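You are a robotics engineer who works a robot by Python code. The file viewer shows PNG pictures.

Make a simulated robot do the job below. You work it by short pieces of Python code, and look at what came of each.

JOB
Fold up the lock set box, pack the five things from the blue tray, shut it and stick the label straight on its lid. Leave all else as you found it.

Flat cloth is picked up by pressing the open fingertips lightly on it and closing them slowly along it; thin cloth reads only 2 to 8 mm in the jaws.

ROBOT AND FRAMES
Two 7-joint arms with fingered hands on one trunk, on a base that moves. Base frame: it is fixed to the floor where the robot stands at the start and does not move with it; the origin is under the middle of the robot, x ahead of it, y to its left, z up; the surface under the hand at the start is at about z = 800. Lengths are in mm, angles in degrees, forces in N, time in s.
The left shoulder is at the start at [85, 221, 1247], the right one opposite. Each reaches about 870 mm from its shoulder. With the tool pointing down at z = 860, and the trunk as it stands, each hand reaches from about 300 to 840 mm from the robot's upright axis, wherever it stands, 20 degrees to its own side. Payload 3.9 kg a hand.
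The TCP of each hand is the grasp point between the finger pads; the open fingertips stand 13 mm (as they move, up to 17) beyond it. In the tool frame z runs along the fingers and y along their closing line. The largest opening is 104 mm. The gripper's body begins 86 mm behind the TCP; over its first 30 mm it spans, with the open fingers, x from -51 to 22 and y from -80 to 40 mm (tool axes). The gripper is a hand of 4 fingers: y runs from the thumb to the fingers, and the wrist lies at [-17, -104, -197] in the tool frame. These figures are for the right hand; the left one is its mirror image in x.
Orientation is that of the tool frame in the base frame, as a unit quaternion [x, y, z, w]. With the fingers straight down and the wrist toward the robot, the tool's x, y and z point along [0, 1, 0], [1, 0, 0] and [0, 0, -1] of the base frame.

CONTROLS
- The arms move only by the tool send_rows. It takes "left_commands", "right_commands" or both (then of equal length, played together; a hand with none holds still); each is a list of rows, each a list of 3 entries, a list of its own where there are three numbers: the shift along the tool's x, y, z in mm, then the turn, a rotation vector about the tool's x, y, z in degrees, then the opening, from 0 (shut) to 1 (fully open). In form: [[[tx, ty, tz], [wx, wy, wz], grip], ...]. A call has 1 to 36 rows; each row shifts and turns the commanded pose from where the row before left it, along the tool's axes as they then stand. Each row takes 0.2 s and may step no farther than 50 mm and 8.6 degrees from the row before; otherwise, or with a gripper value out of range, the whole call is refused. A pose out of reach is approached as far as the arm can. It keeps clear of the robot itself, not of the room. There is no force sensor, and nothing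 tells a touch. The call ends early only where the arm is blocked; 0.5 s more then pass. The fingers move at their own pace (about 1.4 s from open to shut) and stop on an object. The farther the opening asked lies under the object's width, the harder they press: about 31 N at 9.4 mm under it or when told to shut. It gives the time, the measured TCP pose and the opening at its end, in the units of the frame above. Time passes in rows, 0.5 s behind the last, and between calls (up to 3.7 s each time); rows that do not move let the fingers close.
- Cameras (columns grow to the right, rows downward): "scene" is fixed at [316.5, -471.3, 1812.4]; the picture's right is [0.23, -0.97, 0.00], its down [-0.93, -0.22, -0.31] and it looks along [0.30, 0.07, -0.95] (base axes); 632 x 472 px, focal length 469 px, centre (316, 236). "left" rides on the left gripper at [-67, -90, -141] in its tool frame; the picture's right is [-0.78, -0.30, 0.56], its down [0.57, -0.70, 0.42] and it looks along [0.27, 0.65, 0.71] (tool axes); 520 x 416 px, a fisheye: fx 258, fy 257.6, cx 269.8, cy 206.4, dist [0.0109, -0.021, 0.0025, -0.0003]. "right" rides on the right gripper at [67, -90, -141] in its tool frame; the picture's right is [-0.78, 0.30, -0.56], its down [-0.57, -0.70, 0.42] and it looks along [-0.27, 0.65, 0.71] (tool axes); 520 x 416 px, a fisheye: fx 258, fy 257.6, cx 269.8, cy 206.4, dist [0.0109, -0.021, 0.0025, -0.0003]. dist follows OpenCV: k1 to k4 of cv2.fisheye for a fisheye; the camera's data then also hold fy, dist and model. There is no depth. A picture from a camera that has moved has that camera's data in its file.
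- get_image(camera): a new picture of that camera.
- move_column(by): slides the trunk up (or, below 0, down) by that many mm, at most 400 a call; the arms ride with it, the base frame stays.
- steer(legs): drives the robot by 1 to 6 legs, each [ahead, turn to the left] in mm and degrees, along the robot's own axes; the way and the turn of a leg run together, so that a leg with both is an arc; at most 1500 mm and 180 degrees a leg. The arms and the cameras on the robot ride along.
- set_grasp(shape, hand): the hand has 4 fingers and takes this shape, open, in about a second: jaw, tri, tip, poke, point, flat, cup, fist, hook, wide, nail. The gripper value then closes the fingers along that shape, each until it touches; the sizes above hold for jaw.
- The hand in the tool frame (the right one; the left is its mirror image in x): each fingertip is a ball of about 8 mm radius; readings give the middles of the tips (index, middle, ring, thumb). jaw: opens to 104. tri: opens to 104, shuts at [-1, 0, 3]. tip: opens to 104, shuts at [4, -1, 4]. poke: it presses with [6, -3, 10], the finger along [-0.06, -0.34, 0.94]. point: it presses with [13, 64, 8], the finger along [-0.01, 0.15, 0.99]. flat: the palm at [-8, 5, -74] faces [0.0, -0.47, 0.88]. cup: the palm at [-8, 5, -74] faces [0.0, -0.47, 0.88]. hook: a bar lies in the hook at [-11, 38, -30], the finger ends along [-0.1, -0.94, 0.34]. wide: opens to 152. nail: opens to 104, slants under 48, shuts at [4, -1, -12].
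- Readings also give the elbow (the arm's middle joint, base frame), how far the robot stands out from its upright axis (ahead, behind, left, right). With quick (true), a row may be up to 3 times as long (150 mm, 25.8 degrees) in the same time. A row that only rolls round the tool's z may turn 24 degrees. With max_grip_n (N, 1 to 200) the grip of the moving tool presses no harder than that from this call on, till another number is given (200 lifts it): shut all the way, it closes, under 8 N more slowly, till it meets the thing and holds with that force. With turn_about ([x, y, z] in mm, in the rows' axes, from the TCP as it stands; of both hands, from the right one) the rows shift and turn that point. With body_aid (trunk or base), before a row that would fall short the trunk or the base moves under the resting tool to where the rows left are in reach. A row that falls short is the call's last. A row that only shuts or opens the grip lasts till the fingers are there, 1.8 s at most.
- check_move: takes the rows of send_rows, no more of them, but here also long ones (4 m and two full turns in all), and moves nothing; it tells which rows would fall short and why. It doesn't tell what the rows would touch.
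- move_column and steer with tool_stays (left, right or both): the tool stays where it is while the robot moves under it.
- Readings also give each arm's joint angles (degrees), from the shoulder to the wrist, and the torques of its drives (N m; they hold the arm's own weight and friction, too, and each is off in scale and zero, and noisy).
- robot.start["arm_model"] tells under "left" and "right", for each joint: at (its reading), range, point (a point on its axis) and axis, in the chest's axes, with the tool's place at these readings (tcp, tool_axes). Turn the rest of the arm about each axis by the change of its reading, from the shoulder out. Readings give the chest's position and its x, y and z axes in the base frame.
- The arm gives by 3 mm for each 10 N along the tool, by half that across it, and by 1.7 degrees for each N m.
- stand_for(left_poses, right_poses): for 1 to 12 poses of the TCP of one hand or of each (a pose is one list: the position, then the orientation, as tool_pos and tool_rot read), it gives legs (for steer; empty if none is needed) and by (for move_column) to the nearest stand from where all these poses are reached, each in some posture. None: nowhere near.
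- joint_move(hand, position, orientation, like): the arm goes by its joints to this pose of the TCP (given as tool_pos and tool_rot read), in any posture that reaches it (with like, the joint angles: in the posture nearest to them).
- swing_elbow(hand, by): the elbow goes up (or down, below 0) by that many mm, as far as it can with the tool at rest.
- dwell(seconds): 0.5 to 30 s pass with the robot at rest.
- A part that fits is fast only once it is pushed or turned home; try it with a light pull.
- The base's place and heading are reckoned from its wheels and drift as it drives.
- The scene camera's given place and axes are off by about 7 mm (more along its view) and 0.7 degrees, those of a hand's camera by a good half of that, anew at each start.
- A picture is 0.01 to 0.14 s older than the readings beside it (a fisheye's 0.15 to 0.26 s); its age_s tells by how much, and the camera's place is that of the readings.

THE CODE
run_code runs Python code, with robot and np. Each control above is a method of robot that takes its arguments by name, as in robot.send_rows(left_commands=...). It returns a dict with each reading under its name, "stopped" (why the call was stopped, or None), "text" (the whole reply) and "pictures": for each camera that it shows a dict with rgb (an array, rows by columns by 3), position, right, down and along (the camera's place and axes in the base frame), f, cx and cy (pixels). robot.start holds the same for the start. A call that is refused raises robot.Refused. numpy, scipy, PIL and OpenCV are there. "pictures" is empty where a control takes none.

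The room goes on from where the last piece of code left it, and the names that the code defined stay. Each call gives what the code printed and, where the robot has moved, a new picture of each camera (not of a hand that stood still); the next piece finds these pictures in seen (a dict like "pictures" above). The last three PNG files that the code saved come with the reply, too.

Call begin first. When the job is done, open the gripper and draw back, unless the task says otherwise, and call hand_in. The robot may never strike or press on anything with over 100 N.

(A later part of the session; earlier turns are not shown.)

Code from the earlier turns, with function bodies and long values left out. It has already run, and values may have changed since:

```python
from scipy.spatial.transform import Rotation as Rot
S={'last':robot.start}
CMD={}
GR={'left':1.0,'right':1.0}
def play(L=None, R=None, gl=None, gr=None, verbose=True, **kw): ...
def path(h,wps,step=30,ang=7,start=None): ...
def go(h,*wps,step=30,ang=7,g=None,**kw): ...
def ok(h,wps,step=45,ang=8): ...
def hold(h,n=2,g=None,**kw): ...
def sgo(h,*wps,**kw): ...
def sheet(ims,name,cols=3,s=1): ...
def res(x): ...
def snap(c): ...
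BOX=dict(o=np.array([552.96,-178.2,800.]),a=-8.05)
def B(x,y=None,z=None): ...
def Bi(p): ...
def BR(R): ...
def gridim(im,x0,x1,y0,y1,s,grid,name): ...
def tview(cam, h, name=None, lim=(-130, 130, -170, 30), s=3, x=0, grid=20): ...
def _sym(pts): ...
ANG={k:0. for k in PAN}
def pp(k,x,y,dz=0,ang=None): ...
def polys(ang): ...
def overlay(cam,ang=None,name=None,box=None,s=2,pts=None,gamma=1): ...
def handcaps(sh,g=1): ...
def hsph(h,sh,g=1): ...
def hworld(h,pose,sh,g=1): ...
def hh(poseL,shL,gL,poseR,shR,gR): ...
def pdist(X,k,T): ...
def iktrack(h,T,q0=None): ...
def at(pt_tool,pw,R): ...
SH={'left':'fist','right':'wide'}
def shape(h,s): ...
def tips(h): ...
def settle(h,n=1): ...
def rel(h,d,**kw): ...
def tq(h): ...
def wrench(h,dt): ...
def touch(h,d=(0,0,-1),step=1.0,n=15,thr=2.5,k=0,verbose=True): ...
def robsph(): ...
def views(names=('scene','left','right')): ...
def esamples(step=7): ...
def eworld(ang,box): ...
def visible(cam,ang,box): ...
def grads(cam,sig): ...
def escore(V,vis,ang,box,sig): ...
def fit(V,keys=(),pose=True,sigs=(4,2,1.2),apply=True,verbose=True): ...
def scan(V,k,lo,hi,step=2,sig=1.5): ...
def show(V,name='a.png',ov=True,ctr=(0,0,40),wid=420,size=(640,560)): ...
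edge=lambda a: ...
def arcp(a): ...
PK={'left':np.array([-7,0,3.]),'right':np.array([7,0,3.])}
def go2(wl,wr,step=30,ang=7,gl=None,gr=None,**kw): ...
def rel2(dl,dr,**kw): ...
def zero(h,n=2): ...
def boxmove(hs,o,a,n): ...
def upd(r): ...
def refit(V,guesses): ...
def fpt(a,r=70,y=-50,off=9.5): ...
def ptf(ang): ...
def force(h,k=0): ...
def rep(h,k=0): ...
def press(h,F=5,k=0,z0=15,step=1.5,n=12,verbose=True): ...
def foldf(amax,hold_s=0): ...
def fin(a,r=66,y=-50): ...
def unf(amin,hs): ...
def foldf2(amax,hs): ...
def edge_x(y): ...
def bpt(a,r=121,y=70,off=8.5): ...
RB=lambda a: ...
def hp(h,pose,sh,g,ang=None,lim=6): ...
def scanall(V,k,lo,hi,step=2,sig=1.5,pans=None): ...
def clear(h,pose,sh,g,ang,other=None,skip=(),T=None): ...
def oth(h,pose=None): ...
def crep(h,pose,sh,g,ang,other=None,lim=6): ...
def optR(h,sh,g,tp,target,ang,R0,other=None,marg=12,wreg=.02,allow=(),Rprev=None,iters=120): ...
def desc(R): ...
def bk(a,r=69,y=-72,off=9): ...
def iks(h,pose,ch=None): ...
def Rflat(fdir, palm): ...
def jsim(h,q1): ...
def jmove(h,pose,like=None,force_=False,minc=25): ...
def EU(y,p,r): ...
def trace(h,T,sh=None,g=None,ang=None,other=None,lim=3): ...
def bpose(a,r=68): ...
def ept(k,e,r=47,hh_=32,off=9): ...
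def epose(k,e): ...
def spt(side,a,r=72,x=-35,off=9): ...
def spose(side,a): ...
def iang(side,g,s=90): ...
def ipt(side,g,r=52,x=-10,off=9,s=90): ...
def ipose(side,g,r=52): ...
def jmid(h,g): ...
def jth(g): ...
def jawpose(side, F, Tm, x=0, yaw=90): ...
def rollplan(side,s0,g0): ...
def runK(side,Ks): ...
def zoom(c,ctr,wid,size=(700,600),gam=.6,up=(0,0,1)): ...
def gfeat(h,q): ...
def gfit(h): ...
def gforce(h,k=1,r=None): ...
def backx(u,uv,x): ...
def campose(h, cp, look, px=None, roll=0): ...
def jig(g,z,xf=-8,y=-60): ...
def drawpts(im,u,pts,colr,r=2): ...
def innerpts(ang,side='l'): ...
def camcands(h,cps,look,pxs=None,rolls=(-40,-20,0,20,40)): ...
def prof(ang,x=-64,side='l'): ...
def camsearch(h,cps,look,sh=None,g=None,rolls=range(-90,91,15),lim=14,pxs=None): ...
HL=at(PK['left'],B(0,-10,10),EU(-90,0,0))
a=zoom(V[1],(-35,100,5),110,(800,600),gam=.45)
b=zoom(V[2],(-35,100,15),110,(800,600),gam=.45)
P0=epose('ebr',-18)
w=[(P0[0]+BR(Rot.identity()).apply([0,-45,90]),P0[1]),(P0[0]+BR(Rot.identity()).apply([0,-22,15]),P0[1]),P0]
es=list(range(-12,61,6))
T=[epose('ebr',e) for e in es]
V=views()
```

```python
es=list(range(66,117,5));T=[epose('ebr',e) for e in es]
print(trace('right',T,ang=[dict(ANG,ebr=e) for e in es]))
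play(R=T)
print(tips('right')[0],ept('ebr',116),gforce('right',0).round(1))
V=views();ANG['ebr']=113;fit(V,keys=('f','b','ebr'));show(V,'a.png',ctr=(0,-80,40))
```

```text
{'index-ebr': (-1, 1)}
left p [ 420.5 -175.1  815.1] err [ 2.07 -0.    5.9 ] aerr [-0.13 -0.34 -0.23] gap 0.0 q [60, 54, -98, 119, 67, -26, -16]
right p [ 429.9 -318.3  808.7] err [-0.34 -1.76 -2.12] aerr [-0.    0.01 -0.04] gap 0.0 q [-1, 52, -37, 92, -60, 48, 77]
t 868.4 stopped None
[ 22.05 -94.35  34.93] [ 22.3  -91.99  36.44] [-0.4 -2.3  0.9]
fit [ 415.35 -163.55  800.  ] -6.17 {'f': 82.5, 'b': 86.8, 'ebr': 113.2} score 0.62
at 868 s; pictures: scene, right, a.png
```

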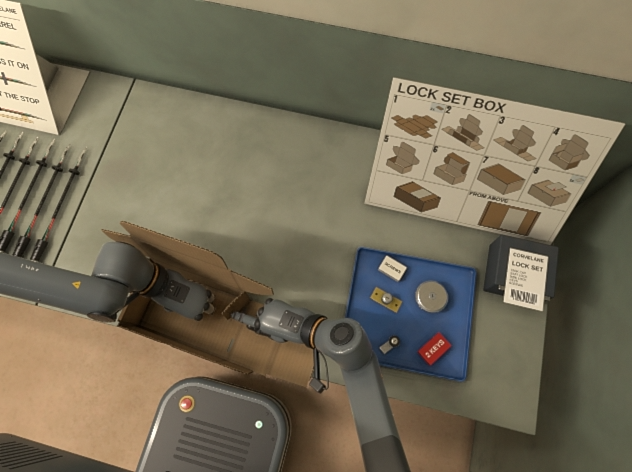

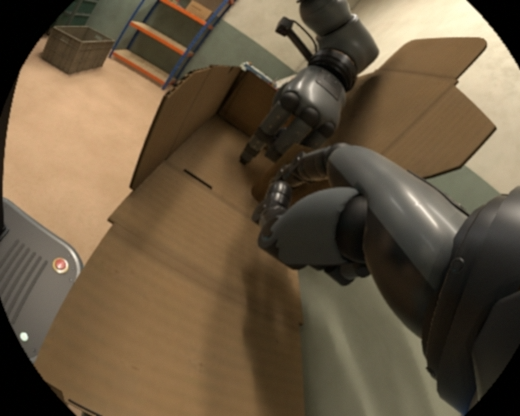

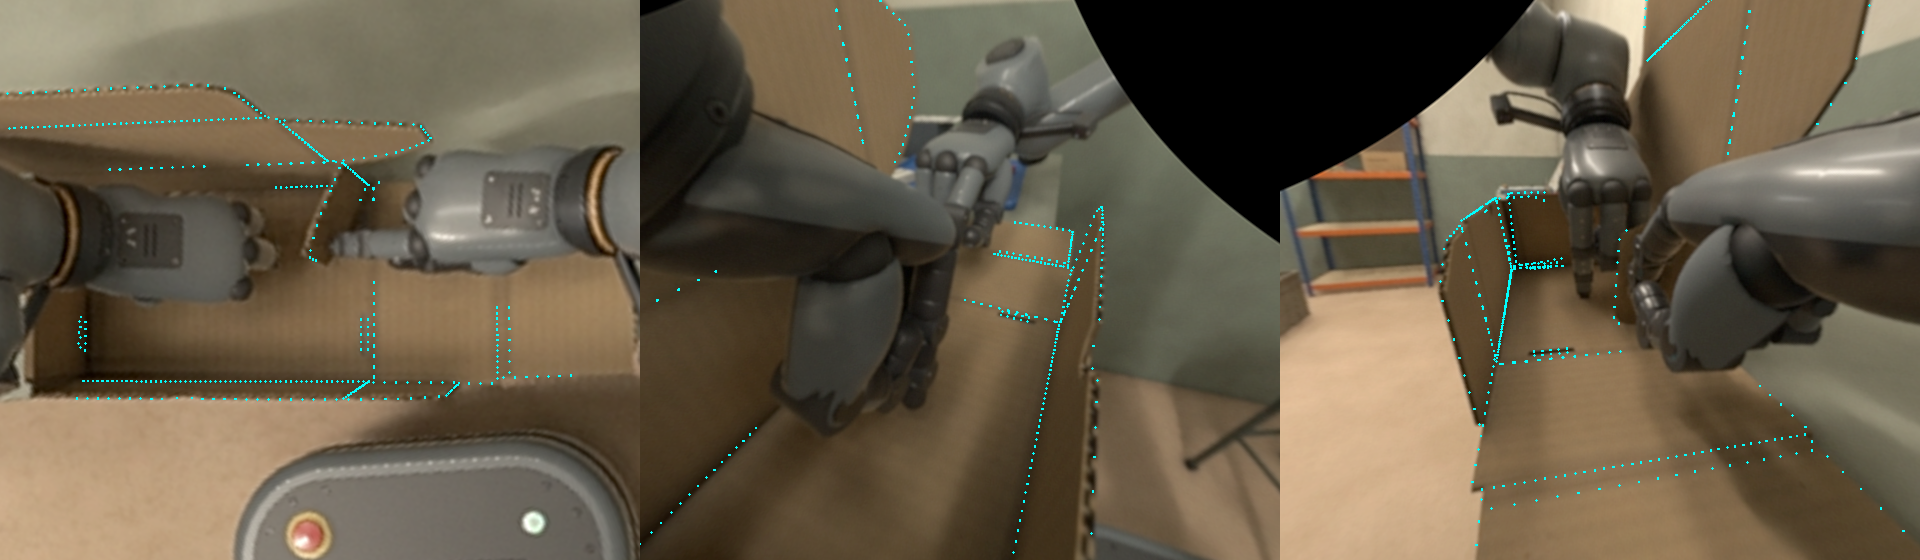

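```python
play(R=[epose('ebr',120)],verbose=False)
upd(robot.dwell(seconds=25))
play(R=[epose('ebr',e) for e in range(114,65,-6)],verbose=False)
rel('right',[0,-40,0])
V=views();ANG['ebr']=92;print(scanall(V,'ebr',70,115));fit(V,keys=('f','b','ebr'));show(V,'a.png',ctr=(0,-80,40))
```

```text
left p [ 418.5 -175.9  809.9] err [ 0.07 -0.8   0.7 ] aerr [-0.01 -0.23 -0.12] gap 0.0 q [59, 54, -98, 118, 66, -26, -16]
right p [ 438.1 -396.1  809.6] err [ 2.62 -0.33 -0.91] aerr [ 0.37 -0.1   0.04] gap 95.9 q [2, 56, -35, 81, -54, 63, 67]
t 898.0 stopped None
scan ebr [(0.61, 102), (0.61, 104), (0.61, 100), (0.61, 96)]
None
fit [ 417.   -160.25  800.  ] -5.51 {'f': 82.0, 'b': 86.8, 'ebr': 96.3} score 0.63
at 898 s; pictures: scene, right, left, a.png
```

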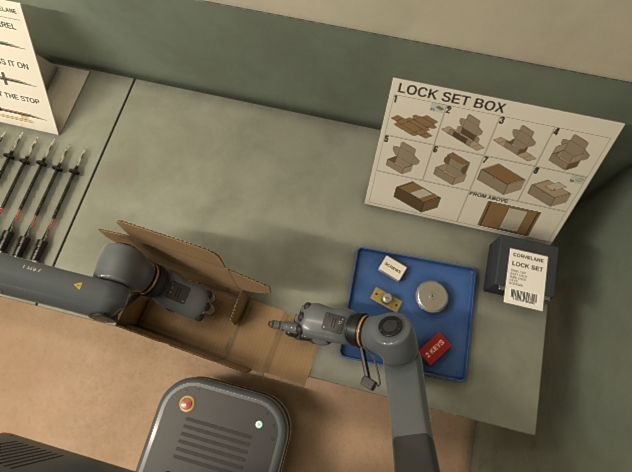

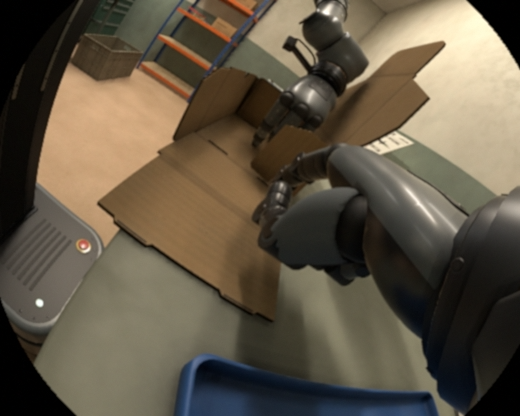

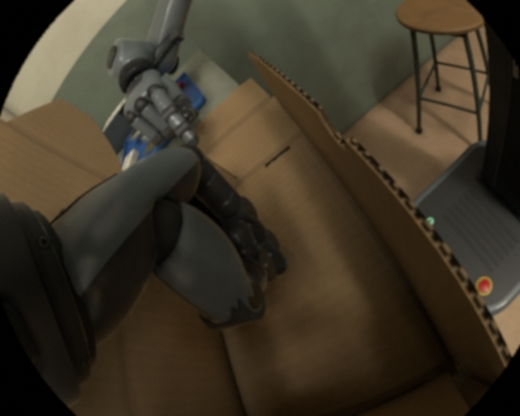

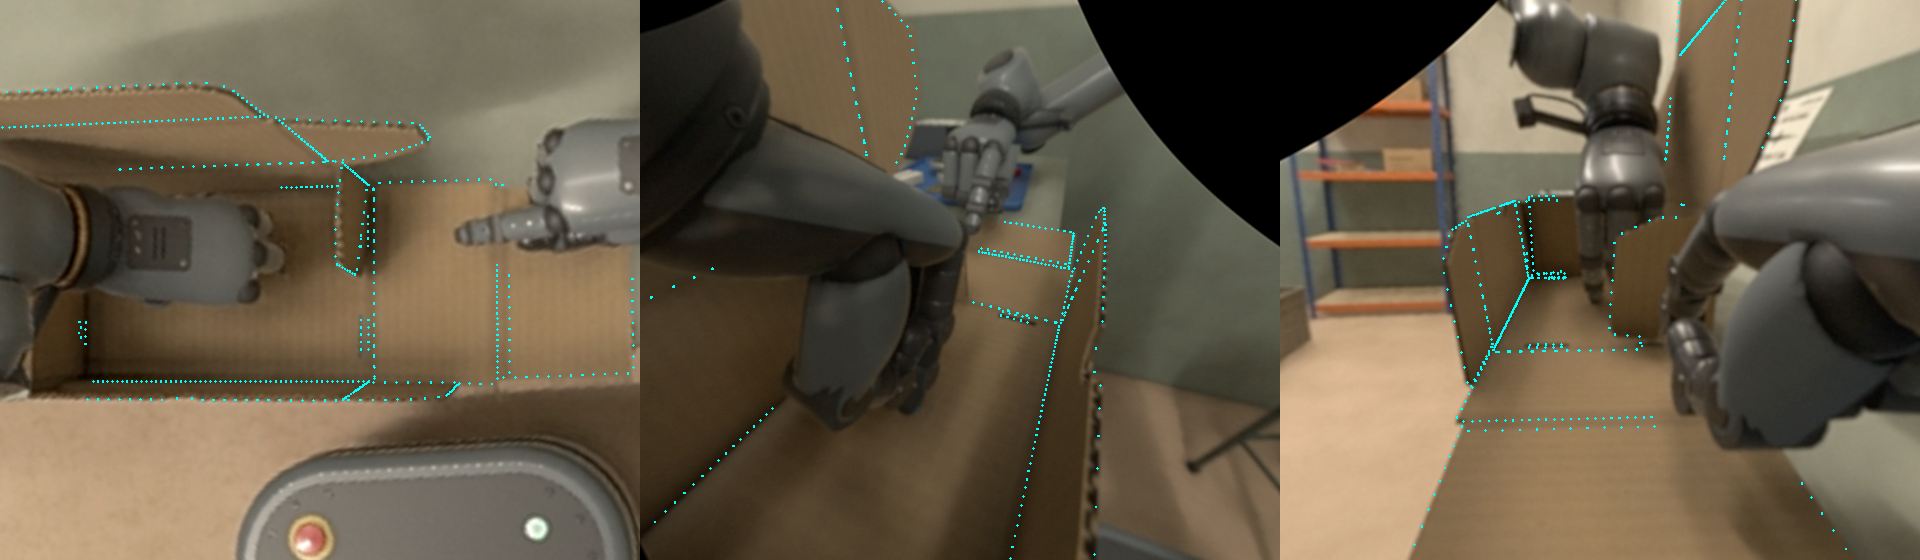

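```python
r=S['last'];print(r['left_fingertips'],r['right_fingertips'],GR,SH);print(gforce('left',0))
rel('left',[0,0,12]);print(S['last']['left_fingertips'])
HL=at(PK['left'],B(0,-10,22),EU(-90,0,0));go('left',HL,verbose=False)
press('left',F=12);print(S['last']['left_fingertips'])
```

```text
[[-6.2, -8.8, -0.8], [9.8, -4.4, -44.8], [30.1, -6.8, -53.0], [-7.1, -3.7, -40.3]] [[13.3, 62.1, -0.8], [-11.2, -7.5, -56.1], [-29.6, -9.5, -60.9], [19.5, 30.9, -26.7]] {'left': 0, 'right': 1.0} {'left': 'poke', 'right': 'point'}
[ 0.84 -3.8  -3.12]
left p [ 419.5 -173.9  820.4] err [ 1.07  1.2  -0.8 ] aerr [ 0.1  -0.35 -0.12] gap 0.0 q [60, 55, -98, 120, 66, -27, -15]
right p [ 438.  -396.3  809.8] err [ 2.52 -0.53 -0.71] aerr [ 0.37 -0.1   0.04] gap 95.9 q [2, 56, -35, 81, -54, 63, 67]
t 898.7 stopped None
[[-5.5, -2.8, 1.8], [9.8, -4.4, -44.8], [30.1, -6.8, -53.0], [-7.1, -3.7, -40.3]]
l [  7.  -10.   10.8] e [ 0.23 -0.4   3.3 ] tip [ 0.24 -9.52 11.77] [-7.0, -0.9, 2.3] F [-1.83  4.46 13.71]
[[-7.0, -0.9, 2.3], [9.8, -4.4, -44.8], [30.1, -6.8, -53.0], [-7.1, -3.7, -40.3]]
at 903 s; pictures: scene, left
```

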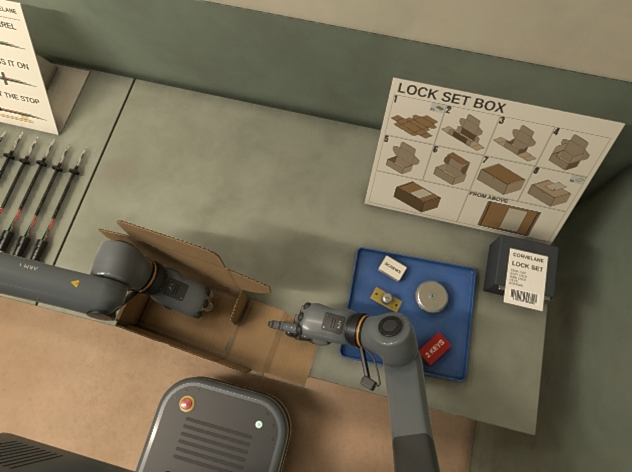

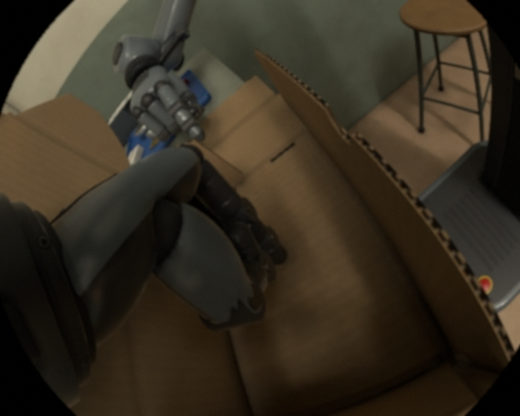

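```python
rel('left',[0,0,12],verbose=False)
go('left',at(PK['left'],B(-5,-15,22),EU(-90,-8,0)),verbose=False);press('left',F=12)
P0=epose('efr',-18);bx=BR(Rot.identity())
w=[(CMD['right'][0]+bx.apply([0,-25,25]),CMD['right'][1]),(P0[0]+bx.apply([0,-55,15]),P0[1]),P0]
T=path('right',w);print(trace('right',T),iktrack('right',T))
sgo('right',*w)
print(tips('right')[0],ept('efr',-18))
es=list(range(-12,61,6));T=[epose('efr',e) for e in es]
print(trace('right',T,ang=[dict(ANG,efr=max(e,0)) for e in es]))
play(R=T)
print(tips('right')[0],ept('efr',60),gforce('right',0).round(1),gforce('left',0).round(1))
V=views();ANG['efr']=58;fit(V,keys=('f','b','efr','ebr'));show(V,'a.png',ctr=(0,-80,40))
```

```text
l [  2.   -14.58   9.44] e [ 1.32 -0.02  4.36] tip [ -3.16 -13.25  11.03] [-6.5, -1.7, 2.5] F [-1.47  3.41 14.56]
{'thumb-tray': (15, 0)} (np.float64(0.0), 16, [-44, 55, -24, 115, -48, 26, 57], array([ -57., -613., 1137.]))
left p [ 418.9 -175.3  814.4] err [ 1.31 -0.34  4.96] aerr [-0.06 -0.39 -0.1 ] gap 0.0 q [60, 56, -100, 118, 78, -17, -28]
right p [ 288.2 -350.6  805.8] err [-0.22  1.53  0.96] aerr [-0.16 -0.17 -0.18] gap 95.9 q [-45, 52, -22, 114, -54, 28, 61]
t 911.1 stopped None
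[ -95.09 -145.77   31.69] [ -94.02 -146.42   30.46]
{'index-efr': (-1, 2)}
left p [ 420.9 -176.8  812.7] err [ 3.31 -1.84  3.26] aerr [ 0.05 -0.5   0.03] gap 0.0 q [59, 56, -100, 118, 77, -17, -27]
right p [ 363.8 -352.1  811.8] err [ 2.55 -1.56 -1.32] aerr [-0.22 -0.15 -0.1 ] gap 95.9 q [-21, 59, -29, 104, -55, 38, 71]
t 914.0 stopped None
[ -33.05 -137.92   37.98] [ -35.32 -135.79   38.74] [-0.5 -1.7 -0.2] [ 0.6 -4.5  1.8]
fit [ 419.5  -152.85  800.  ] -3.53 {'f': 84.5, 'b': 86.8, 'efr': 49.5, 'ebr': 79.5} score 0.66
at 914 s; pictures: scene, right, left, a.png
```

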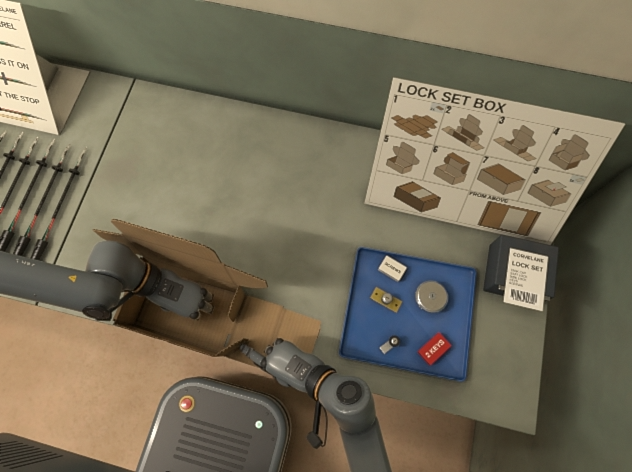

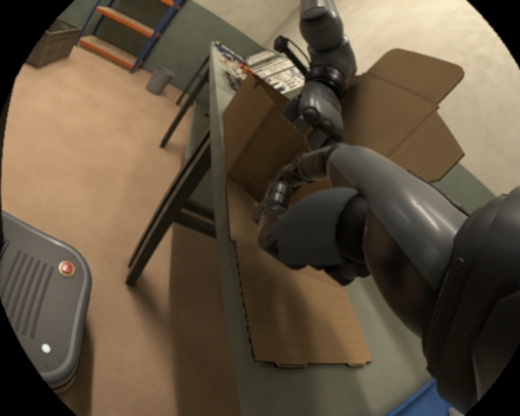

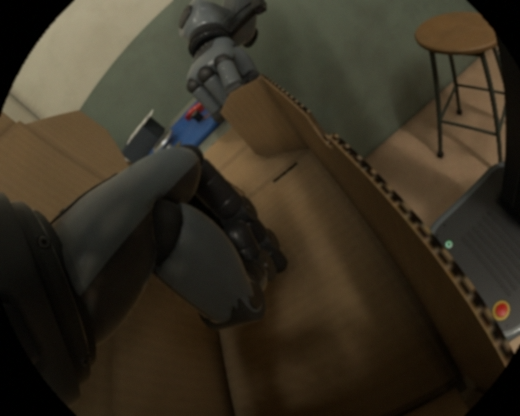

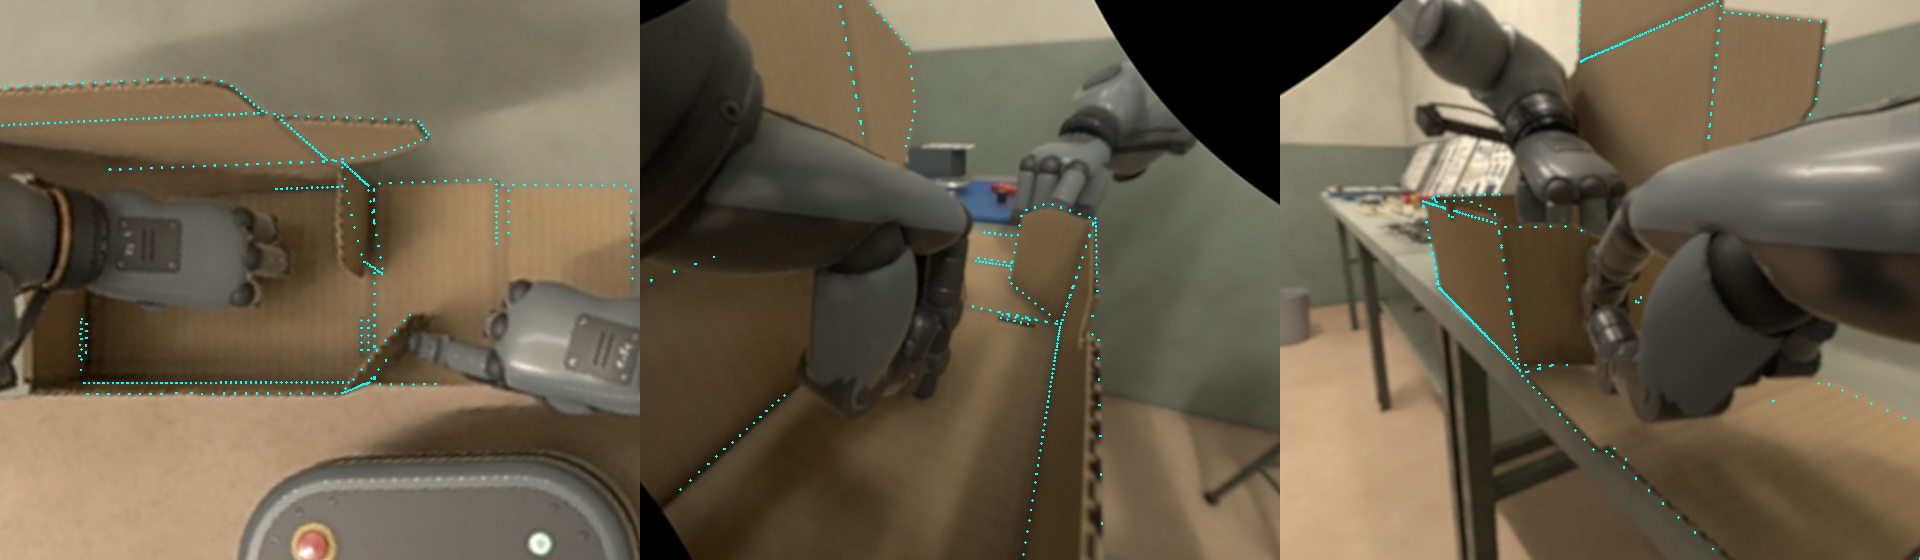

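```python
ANG['ebr']=96
play(R=[epose('efr',e) for e in range(44,-5,-8)],verbose=False)
rel('left',[0,0,10],verbose=False)
up=at(PK['left'],B(0,10,135),EU(-90,0,0))
w=[up,(B(-8,104.3,150),EU(-90,0,0))]
T=path('left',w);print(trace('left',T),iktrack('left',T))
sgo('left',*w)
shape('left','jaw');hold('left',1,g=.45,verbose=False)
V=views();ANG['efr']=20;fit(V,keys=('f','b','efr'));show(V,'a.png',ctr=(0,0,40))
```

```text
{} (np.float64(0.0), 4, [62, 89, -82, 140, 102, -37, -42], array([ 248.,  306., 1302.]))
left p [418.4 -46.2 946.4] err [ 0.46  2.06 -3.6 ] aerr [-0.01 -0.34 -0.02] gap 0.0 q [70, 90, -91, 140, 104, -34, -43]
right p [ 311.2 -356.4  803.7] err [ 1.82 -2.27 -3.35] aerr [ 0.28 -0.25 -0.05] gap 95.9 q [-40, 53, -22, 112, -54, 30, 64]
t 918.9 stopped None
fit [ 416.9 -152.4  800. ] -3.61 {'f': 83.7, 'b': 86.3, 'efr': 27.0} score 0.65
at 922 s; pictures: scene, right, left, a.png
```

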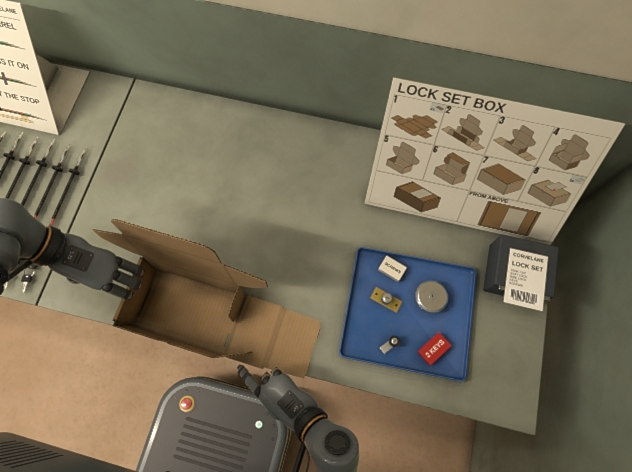

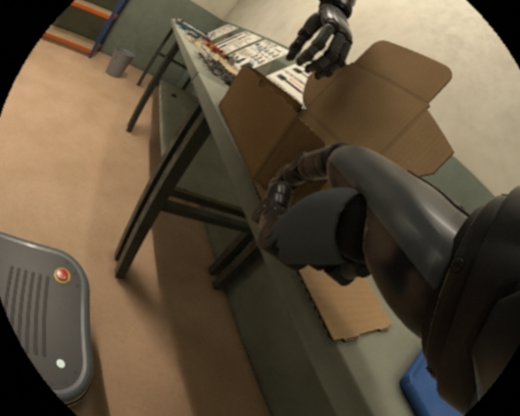

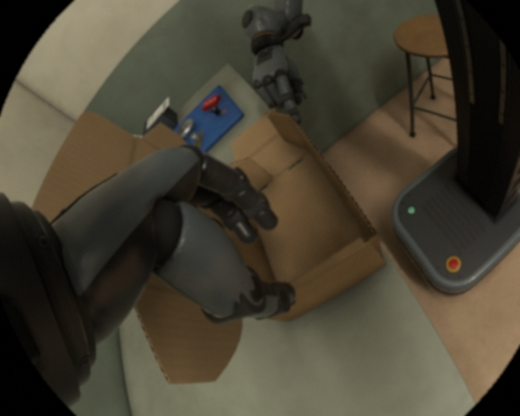

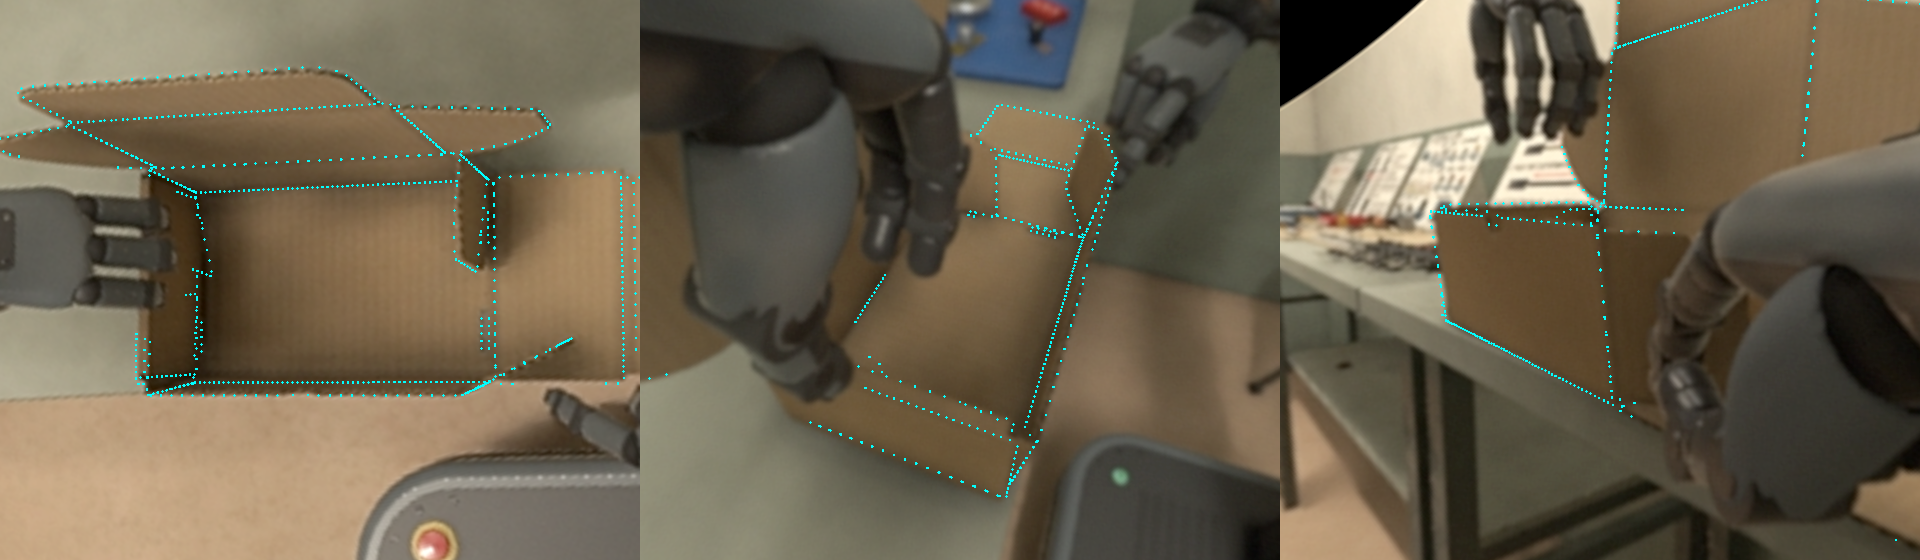

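```python
GL=(B(-12,104.5,50),EU(-90,0,0))
w=[(B(-12,104.5,120),EU(-90,0,0)),GL];T=path('left',w);print(trace('left',T,g=.45),iktrack('left',T))
sgo('left',*w)
hold('left',1,g=0,max_grip_n=25);hold('left',2,verbose=False)
print(tips('left').round(1))
zero('left',1);rel('left',[0,0,-3]);rep('left',1)
V=views();fit(V,keys=('f','b','efr'));show(V,'a.png',ctr=(0,0,40))
```

```text
{} (np.float64(0.0), 4, [56, 79, -93, 131, 88, -28, -41], array([ 277.,  294., 1253.]))
left p [412.2 -46.9 847.7] err [ 0.7   0.45 -2.3 ] aerr [ 0.1  -0.35  0.06] gap 46.4 q [60, 78, -98, 130, 88, -25, -41]
right p [ 310.  -355.6  803. ] err [ 0.62 -1.47 -4.05] aerr [ 0.28 -0.25 -0.05] gap 95.9 q [-39, 53, -23, 111, -54, 30, 63]
t 923.2 stopped None
left p [412.3 -46.8 847.8] err [ 0.8   0.55 -2.2 ] aerr [-0.01 -0.46  0.06] gap 3.7 q [60, 78, -98, 130, 88, -25, -41]
right p [ 310.1 -355.5  803. ] err [ 0.72 -1.37 -4.05] aerr [ 0.28 -0.25 -0.05] gap 95.9 q [-39, 53, -23, 111, -54, 30, 63]
t 925.3 stopped None
[[-18.5  98.2  43.4]
 [ -0.2  97.9  43.9]
 [ 18.5  99.6  47.7]
 [-11.  117.7  45.6]]
left p [412.1 -46.9 847.4] err [0.6  0.45 0.4 ] aerr [-0.13 -0.57  0.06] gap 1.8 q [60, 78, -98, 130, 88, -25, -41]
right p [ 310.  -355.7  803.1] err [ 0.62 -1.57 -3.95] aerr [ 0.28 -0.25 -0.05] gap 95.9 q [-39, 53, -23, 111, -54, 30, 63]
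t 926.7 stopped None
l [-12.  104.5  47. ] e [0.57 0.49 0.4 ] tip [-0.29 97.99 43.52] [11.1, 7.0, 4.0] F [-1.2   0.94  6.46]
fit [ 421.75 -150.1   800.  ] -0.59 {'f': 85.4, 'b': 93.6, 'efr': 30.9} score 0.55
at 927 s; pictures: scene, left, a.png
```

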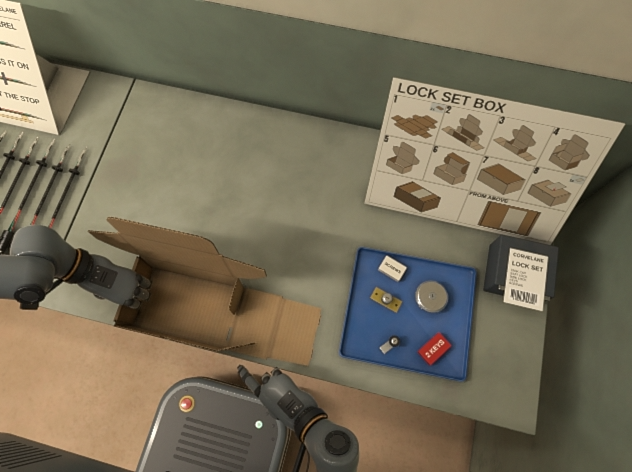

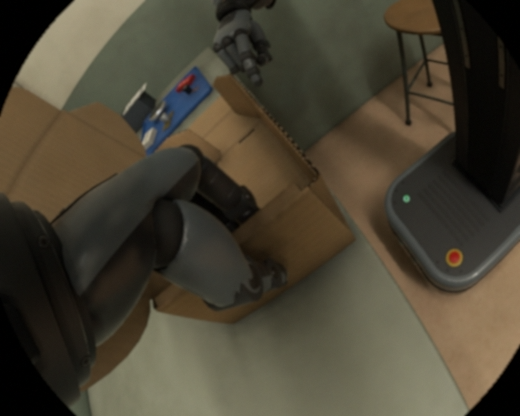

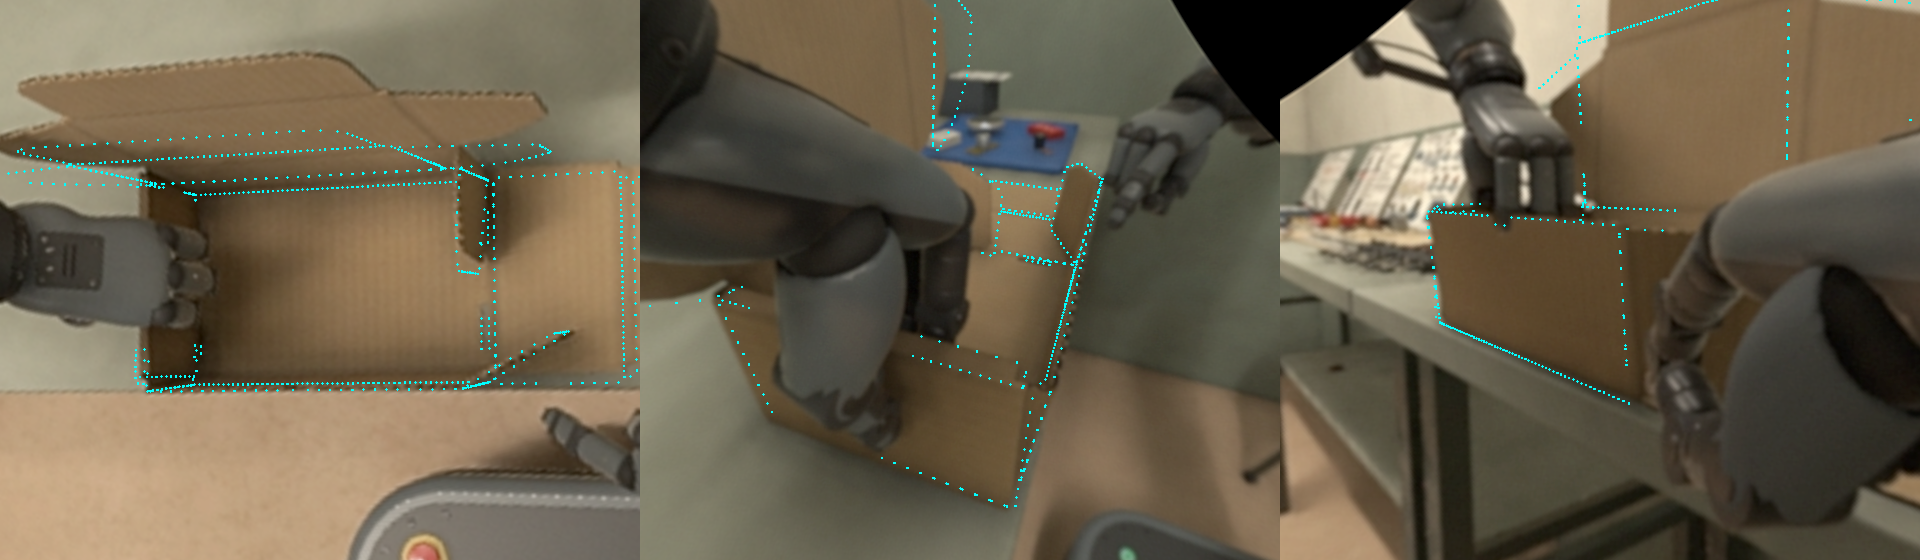

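```python
hold('left',3,g=0,max_grip_n=12)
print(tips('left').round(1),S['last']['left_fingertips'])
V=views();ANG.update(b=85.5,f=83.7);BOX['o']=np.array([423.,-150,800]);BOX['a']=0
fit(V,keys=('f','b','efr'));show(V,'a.png',ctr=(0,0,40))
sheet([zoom(V[1],(-40,104,60),140,(640,560)),zoom(V[0],(0,100,50),200,(640,560)),zoom(V[2],(-40,104,70),160,(640,560))],'b.png')
```

```text
left p [412.1 -47.  847.6] err [0.6  0.35 0.6 ] aerr [-0.02 -0.57  0.06] gap 2.3 q [60, 78, -98, 130, 88, -25, -41]
right p [ 309.9 -355.8  803. ] err [ 0.52 -1.67 -4.05] aerr [ 0.28 -0.25 -0.05] gap 95.9 q [-39, 53, -23, 111, -54, 30, 63]
t 927.8 stopped None
[[-18.2  96.7  43.2]
 [  0.1  95.4  43.7]
 [ 18.8  96.2  47.6]
 [-10.1 116.9  44.3]] [[-7.2, 6.7, 4.3], [11.1, 7.0, 4.0], [29.8, 5.3, 0.3], [-0.1, -13.9, 3.3]]
fit [ 424.05 -150.    800.  ] 0.52 {'f': 84.2, 'b': 85.9, 'efr': 27.9} score 0.63
at 928 s; pictures: scene, a.png, b.png
```

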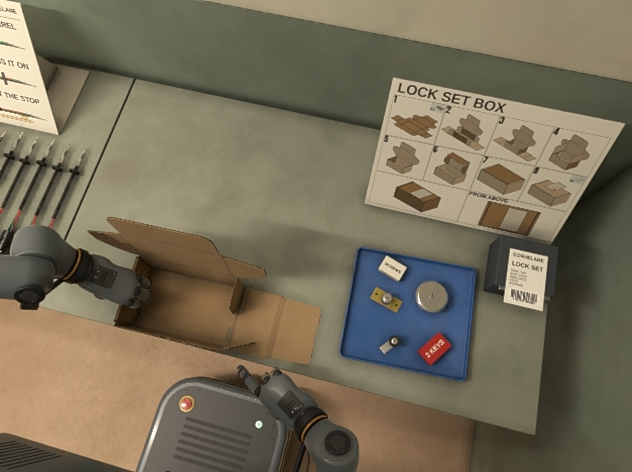

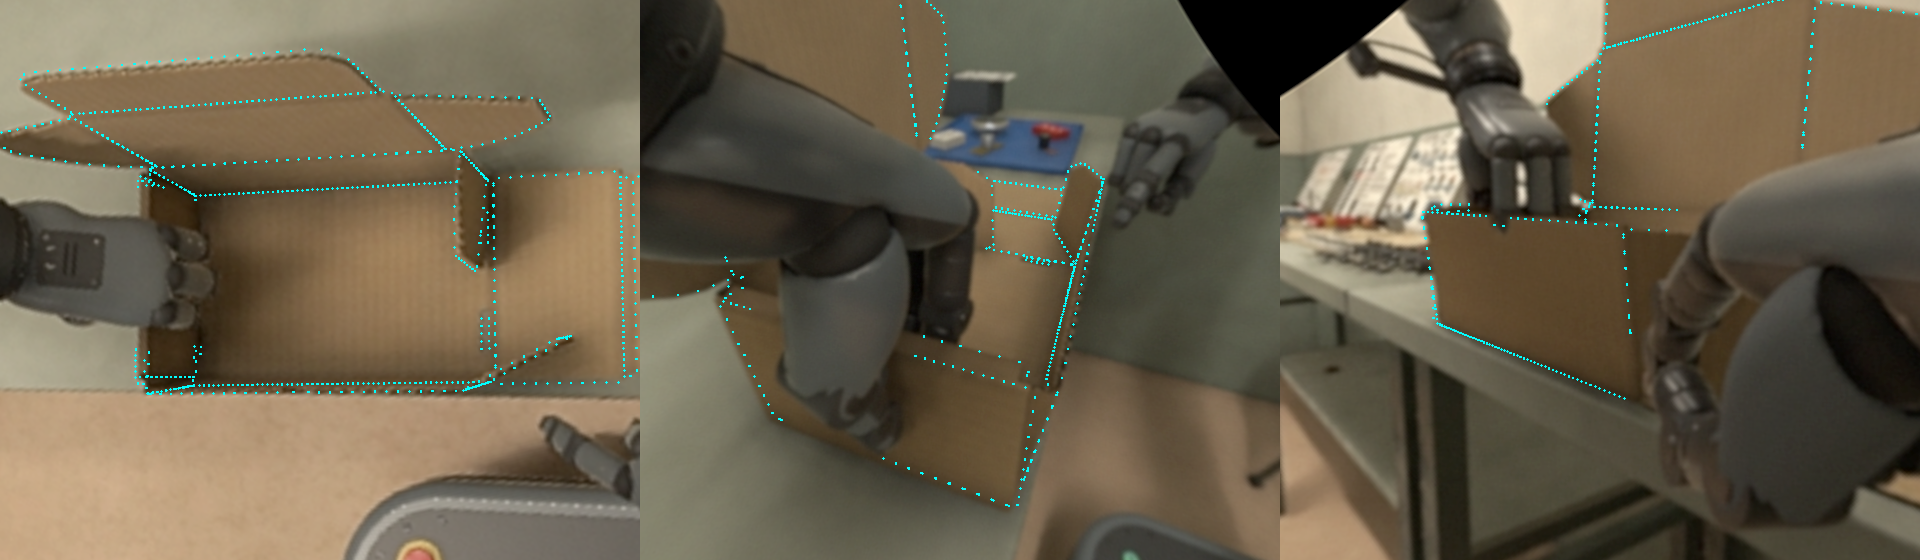

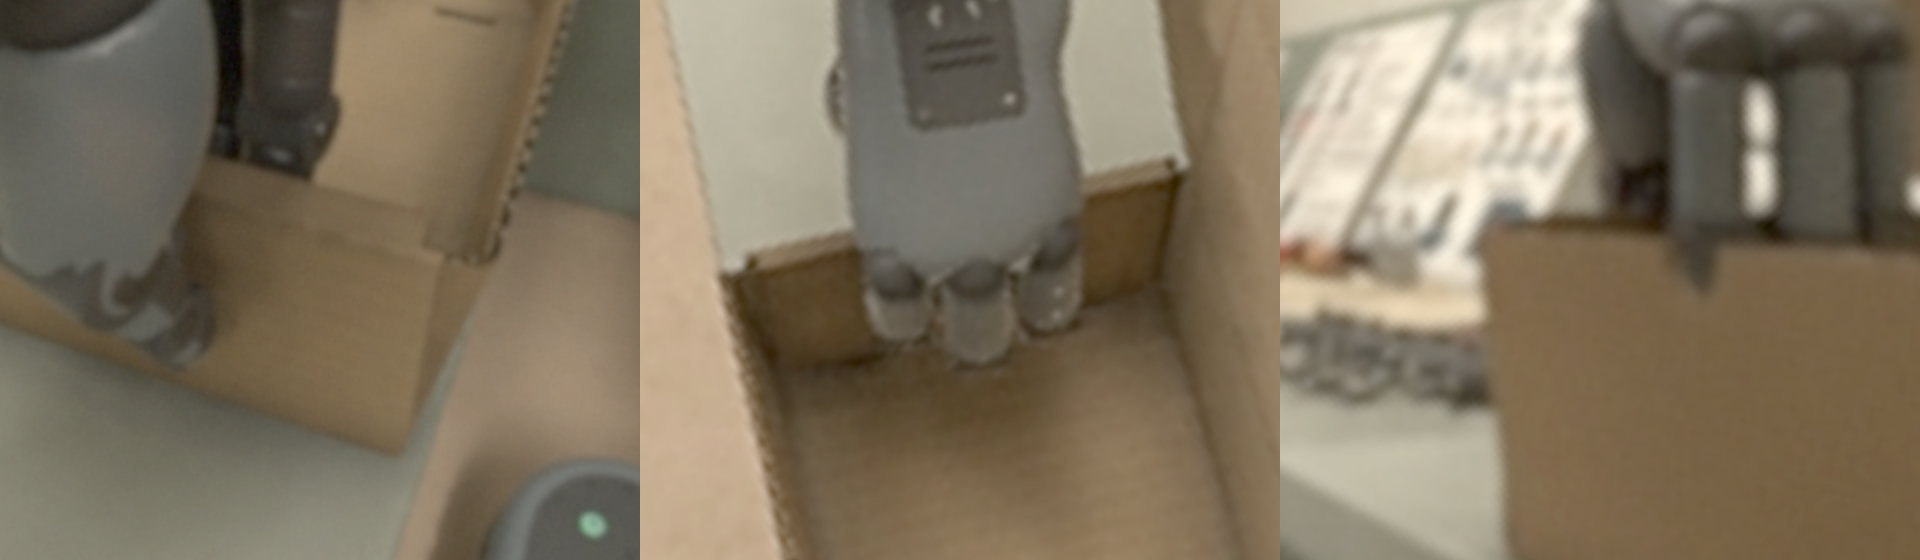

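```python
hold('left',1,g=0,max_grip_n=20,verbose=False)
P0=epose('efr',10)
print(trace('right',path('right',[P0])))
go('right',P0,verbose=False)
es=list(range(16,77,6));T=[epose('efr',e) for e in es]
play(R=T)
print(tips('right')[0],ept('efr',76),gforce('right',0).round(1),gforce('left',1).round(1))
V=views();ANG['efr']=72;fit(V,keys=('f','b','efr'));show(V,'a.png',ctr=(0,-80,40))
```

```text
{}
left p [411.9 -46.4 847.2] err [0.4  0.95 0.2 ] aerr [ 0.22 -0.35  0.17] gap 2.6 q [60, 78, -98, 130, 88, -25, -41]
right p [ 398.2 -333.9  811.2] err [ 0.4  -0.06 -1.4 ] aerr [ 0.27 -0.17  0.19] gap 95.9 q [-8, 56, -35, 97, -57, 44, 74]
t 931.6 stopped None
[ -26.74 -127.1    35.86] [ -26.73 -124.6    38.22] [ 0.6 -2.4  0.2] [-0.3  0.3 -2. ]
fit [ 430.75 -147.6   800.  ] 3.68 {'f': 83.3, 'b': 86.4, 'efr': 66.6} score 0.65
at 932 s; pictures: scene, right, a.png
```

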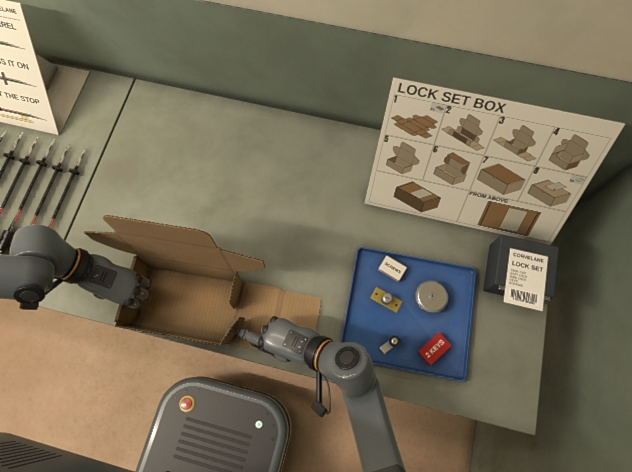

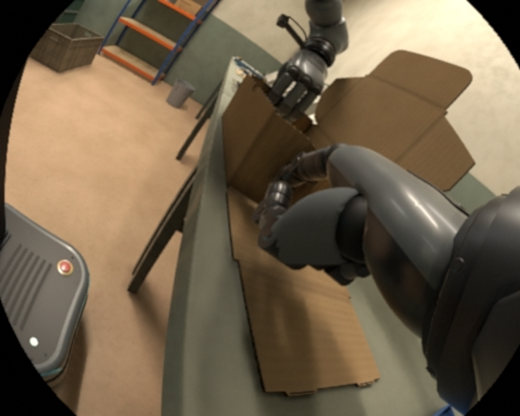

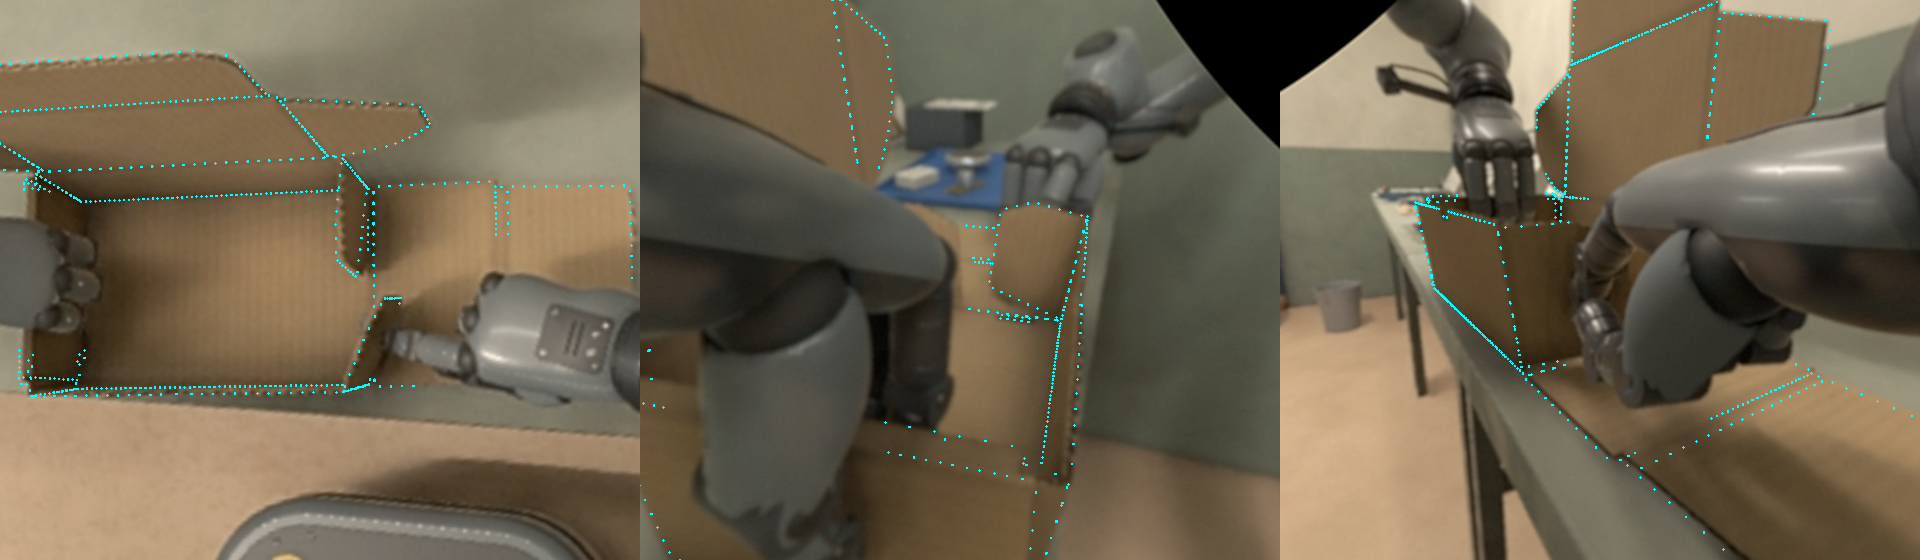

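```python
es=list(range(72,121,6));T=[epose('efr',e) for e in es]
print(trace('right',T,ang=[dict(ANG,efr=e) for e in es]))
play(R=T)
print(tips('right')[0],ept('efr',120),gforce('right',0).round(1),gforce('left',1).round(1))
V=views();ANG['efr']=113;fit(V,keys=('f','b','efr'));show(V,'a.png',ctr=(0,-80,40))
```

```text
{'index-efr': (-1, 0)}
left p [411.8 -46.5 847.3] err [0.3  0.85 0.3 ] aerr [ 0.1  -0.46  0.17] gap 2.3 q [62, 78, -100, 130, 89, -24, -41]
right p [ 417.8 -296.1  812.9] err [ 2.3   0.58 -0.53] aerr [ 0.4  -0.33 -0.18] gap 0.0 q [0, 53, -40, 94, -60, 46, 78]
t 933.9 stopped None
[-22.67 -86.19  39.44] [-25.54 -88.79  39.06] [ 1.4 -1.   0.3] [-0.6  1.6  0.2]
fit [ 434.8 -147.9  800. ] 5.56 {'f': 82.8, 'b': 86.7, 'efr': 124.9} score 0.61
at 934 s; pictures: scene, right, a.png
```

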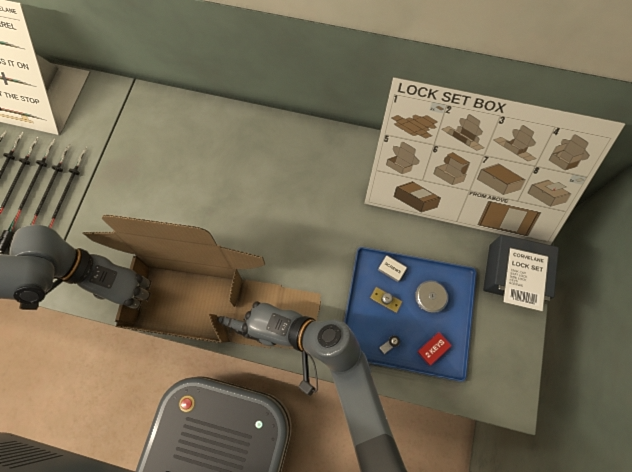

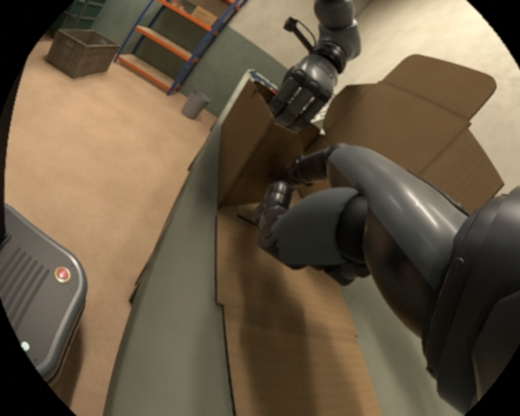

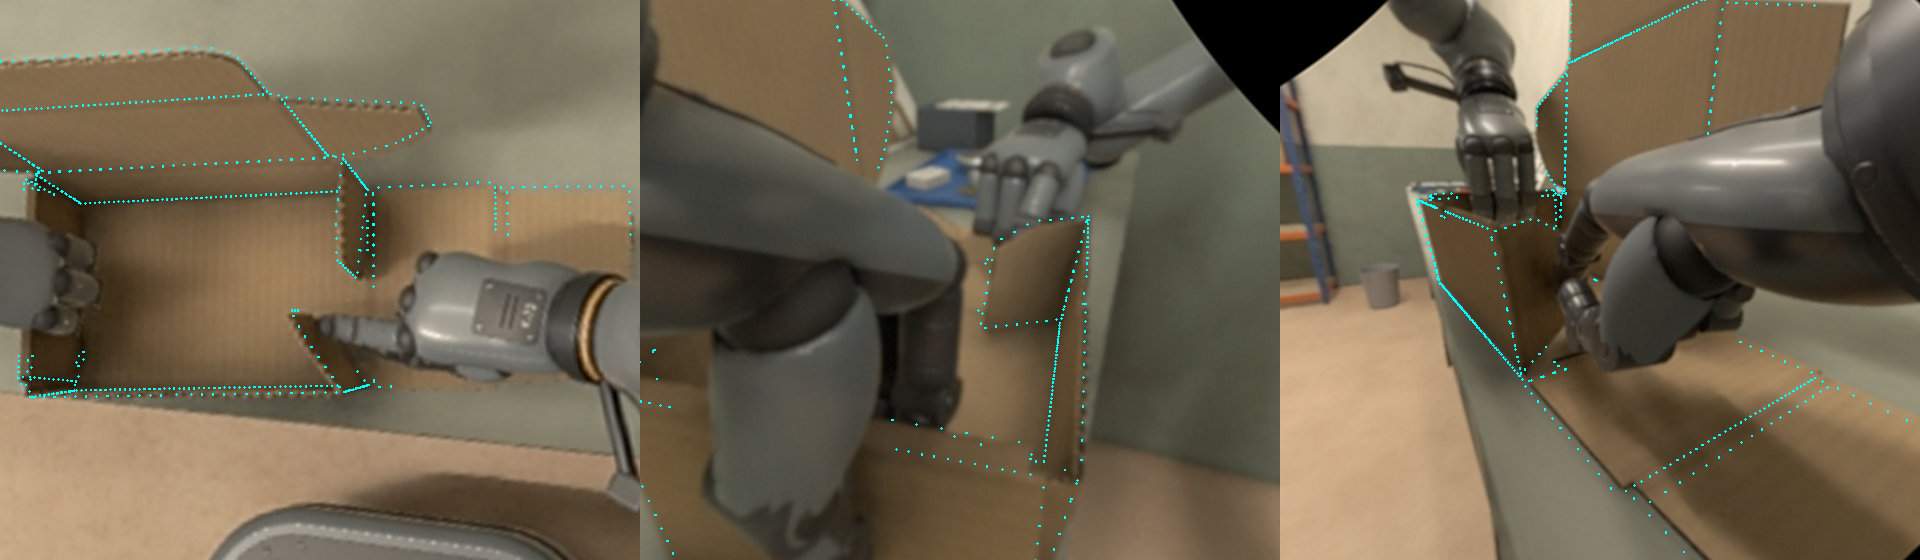

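```python
upd(robot.dwell(seconds=10))
play(R=[epose('efr',e) for e in range(114,65,-6)],verbose=False)
rel('right',[0,-35,10])
V=views();ANG['efr']=94;scanall(V,'efr',70,115);fit(V,keys=('f','b','efr'));show(V,'a.png',ctr=(0,-80,40))
```

```text
left p [411.5 -46.6 847.2] err [-0.    0.75  0.2 ] aerr [ 0.1  -0.46  0.06] gap 2.2 q [62, 78, -100, 130, 89, -24, -41]
right p [ 425.1 -376.2  819.6] err [ 1.67 -0.31 -3.48] aerr [0.09 0.05 0.2 ] gap 96.1 q [-3, 58, -34, 90, -53, 54, 71]
t 947.1 stopped None
scan efr [(0.63, 98), (0.63, 100), (0.63, 96), (0.63, 102)]
fit [ 433.15 -148.5   800.  ] 4.8 {'f': 83.2, 'b': 86.4, 'efr': 96.7} score 0.65
at 947 s; pictures: scene, right, a.png
```

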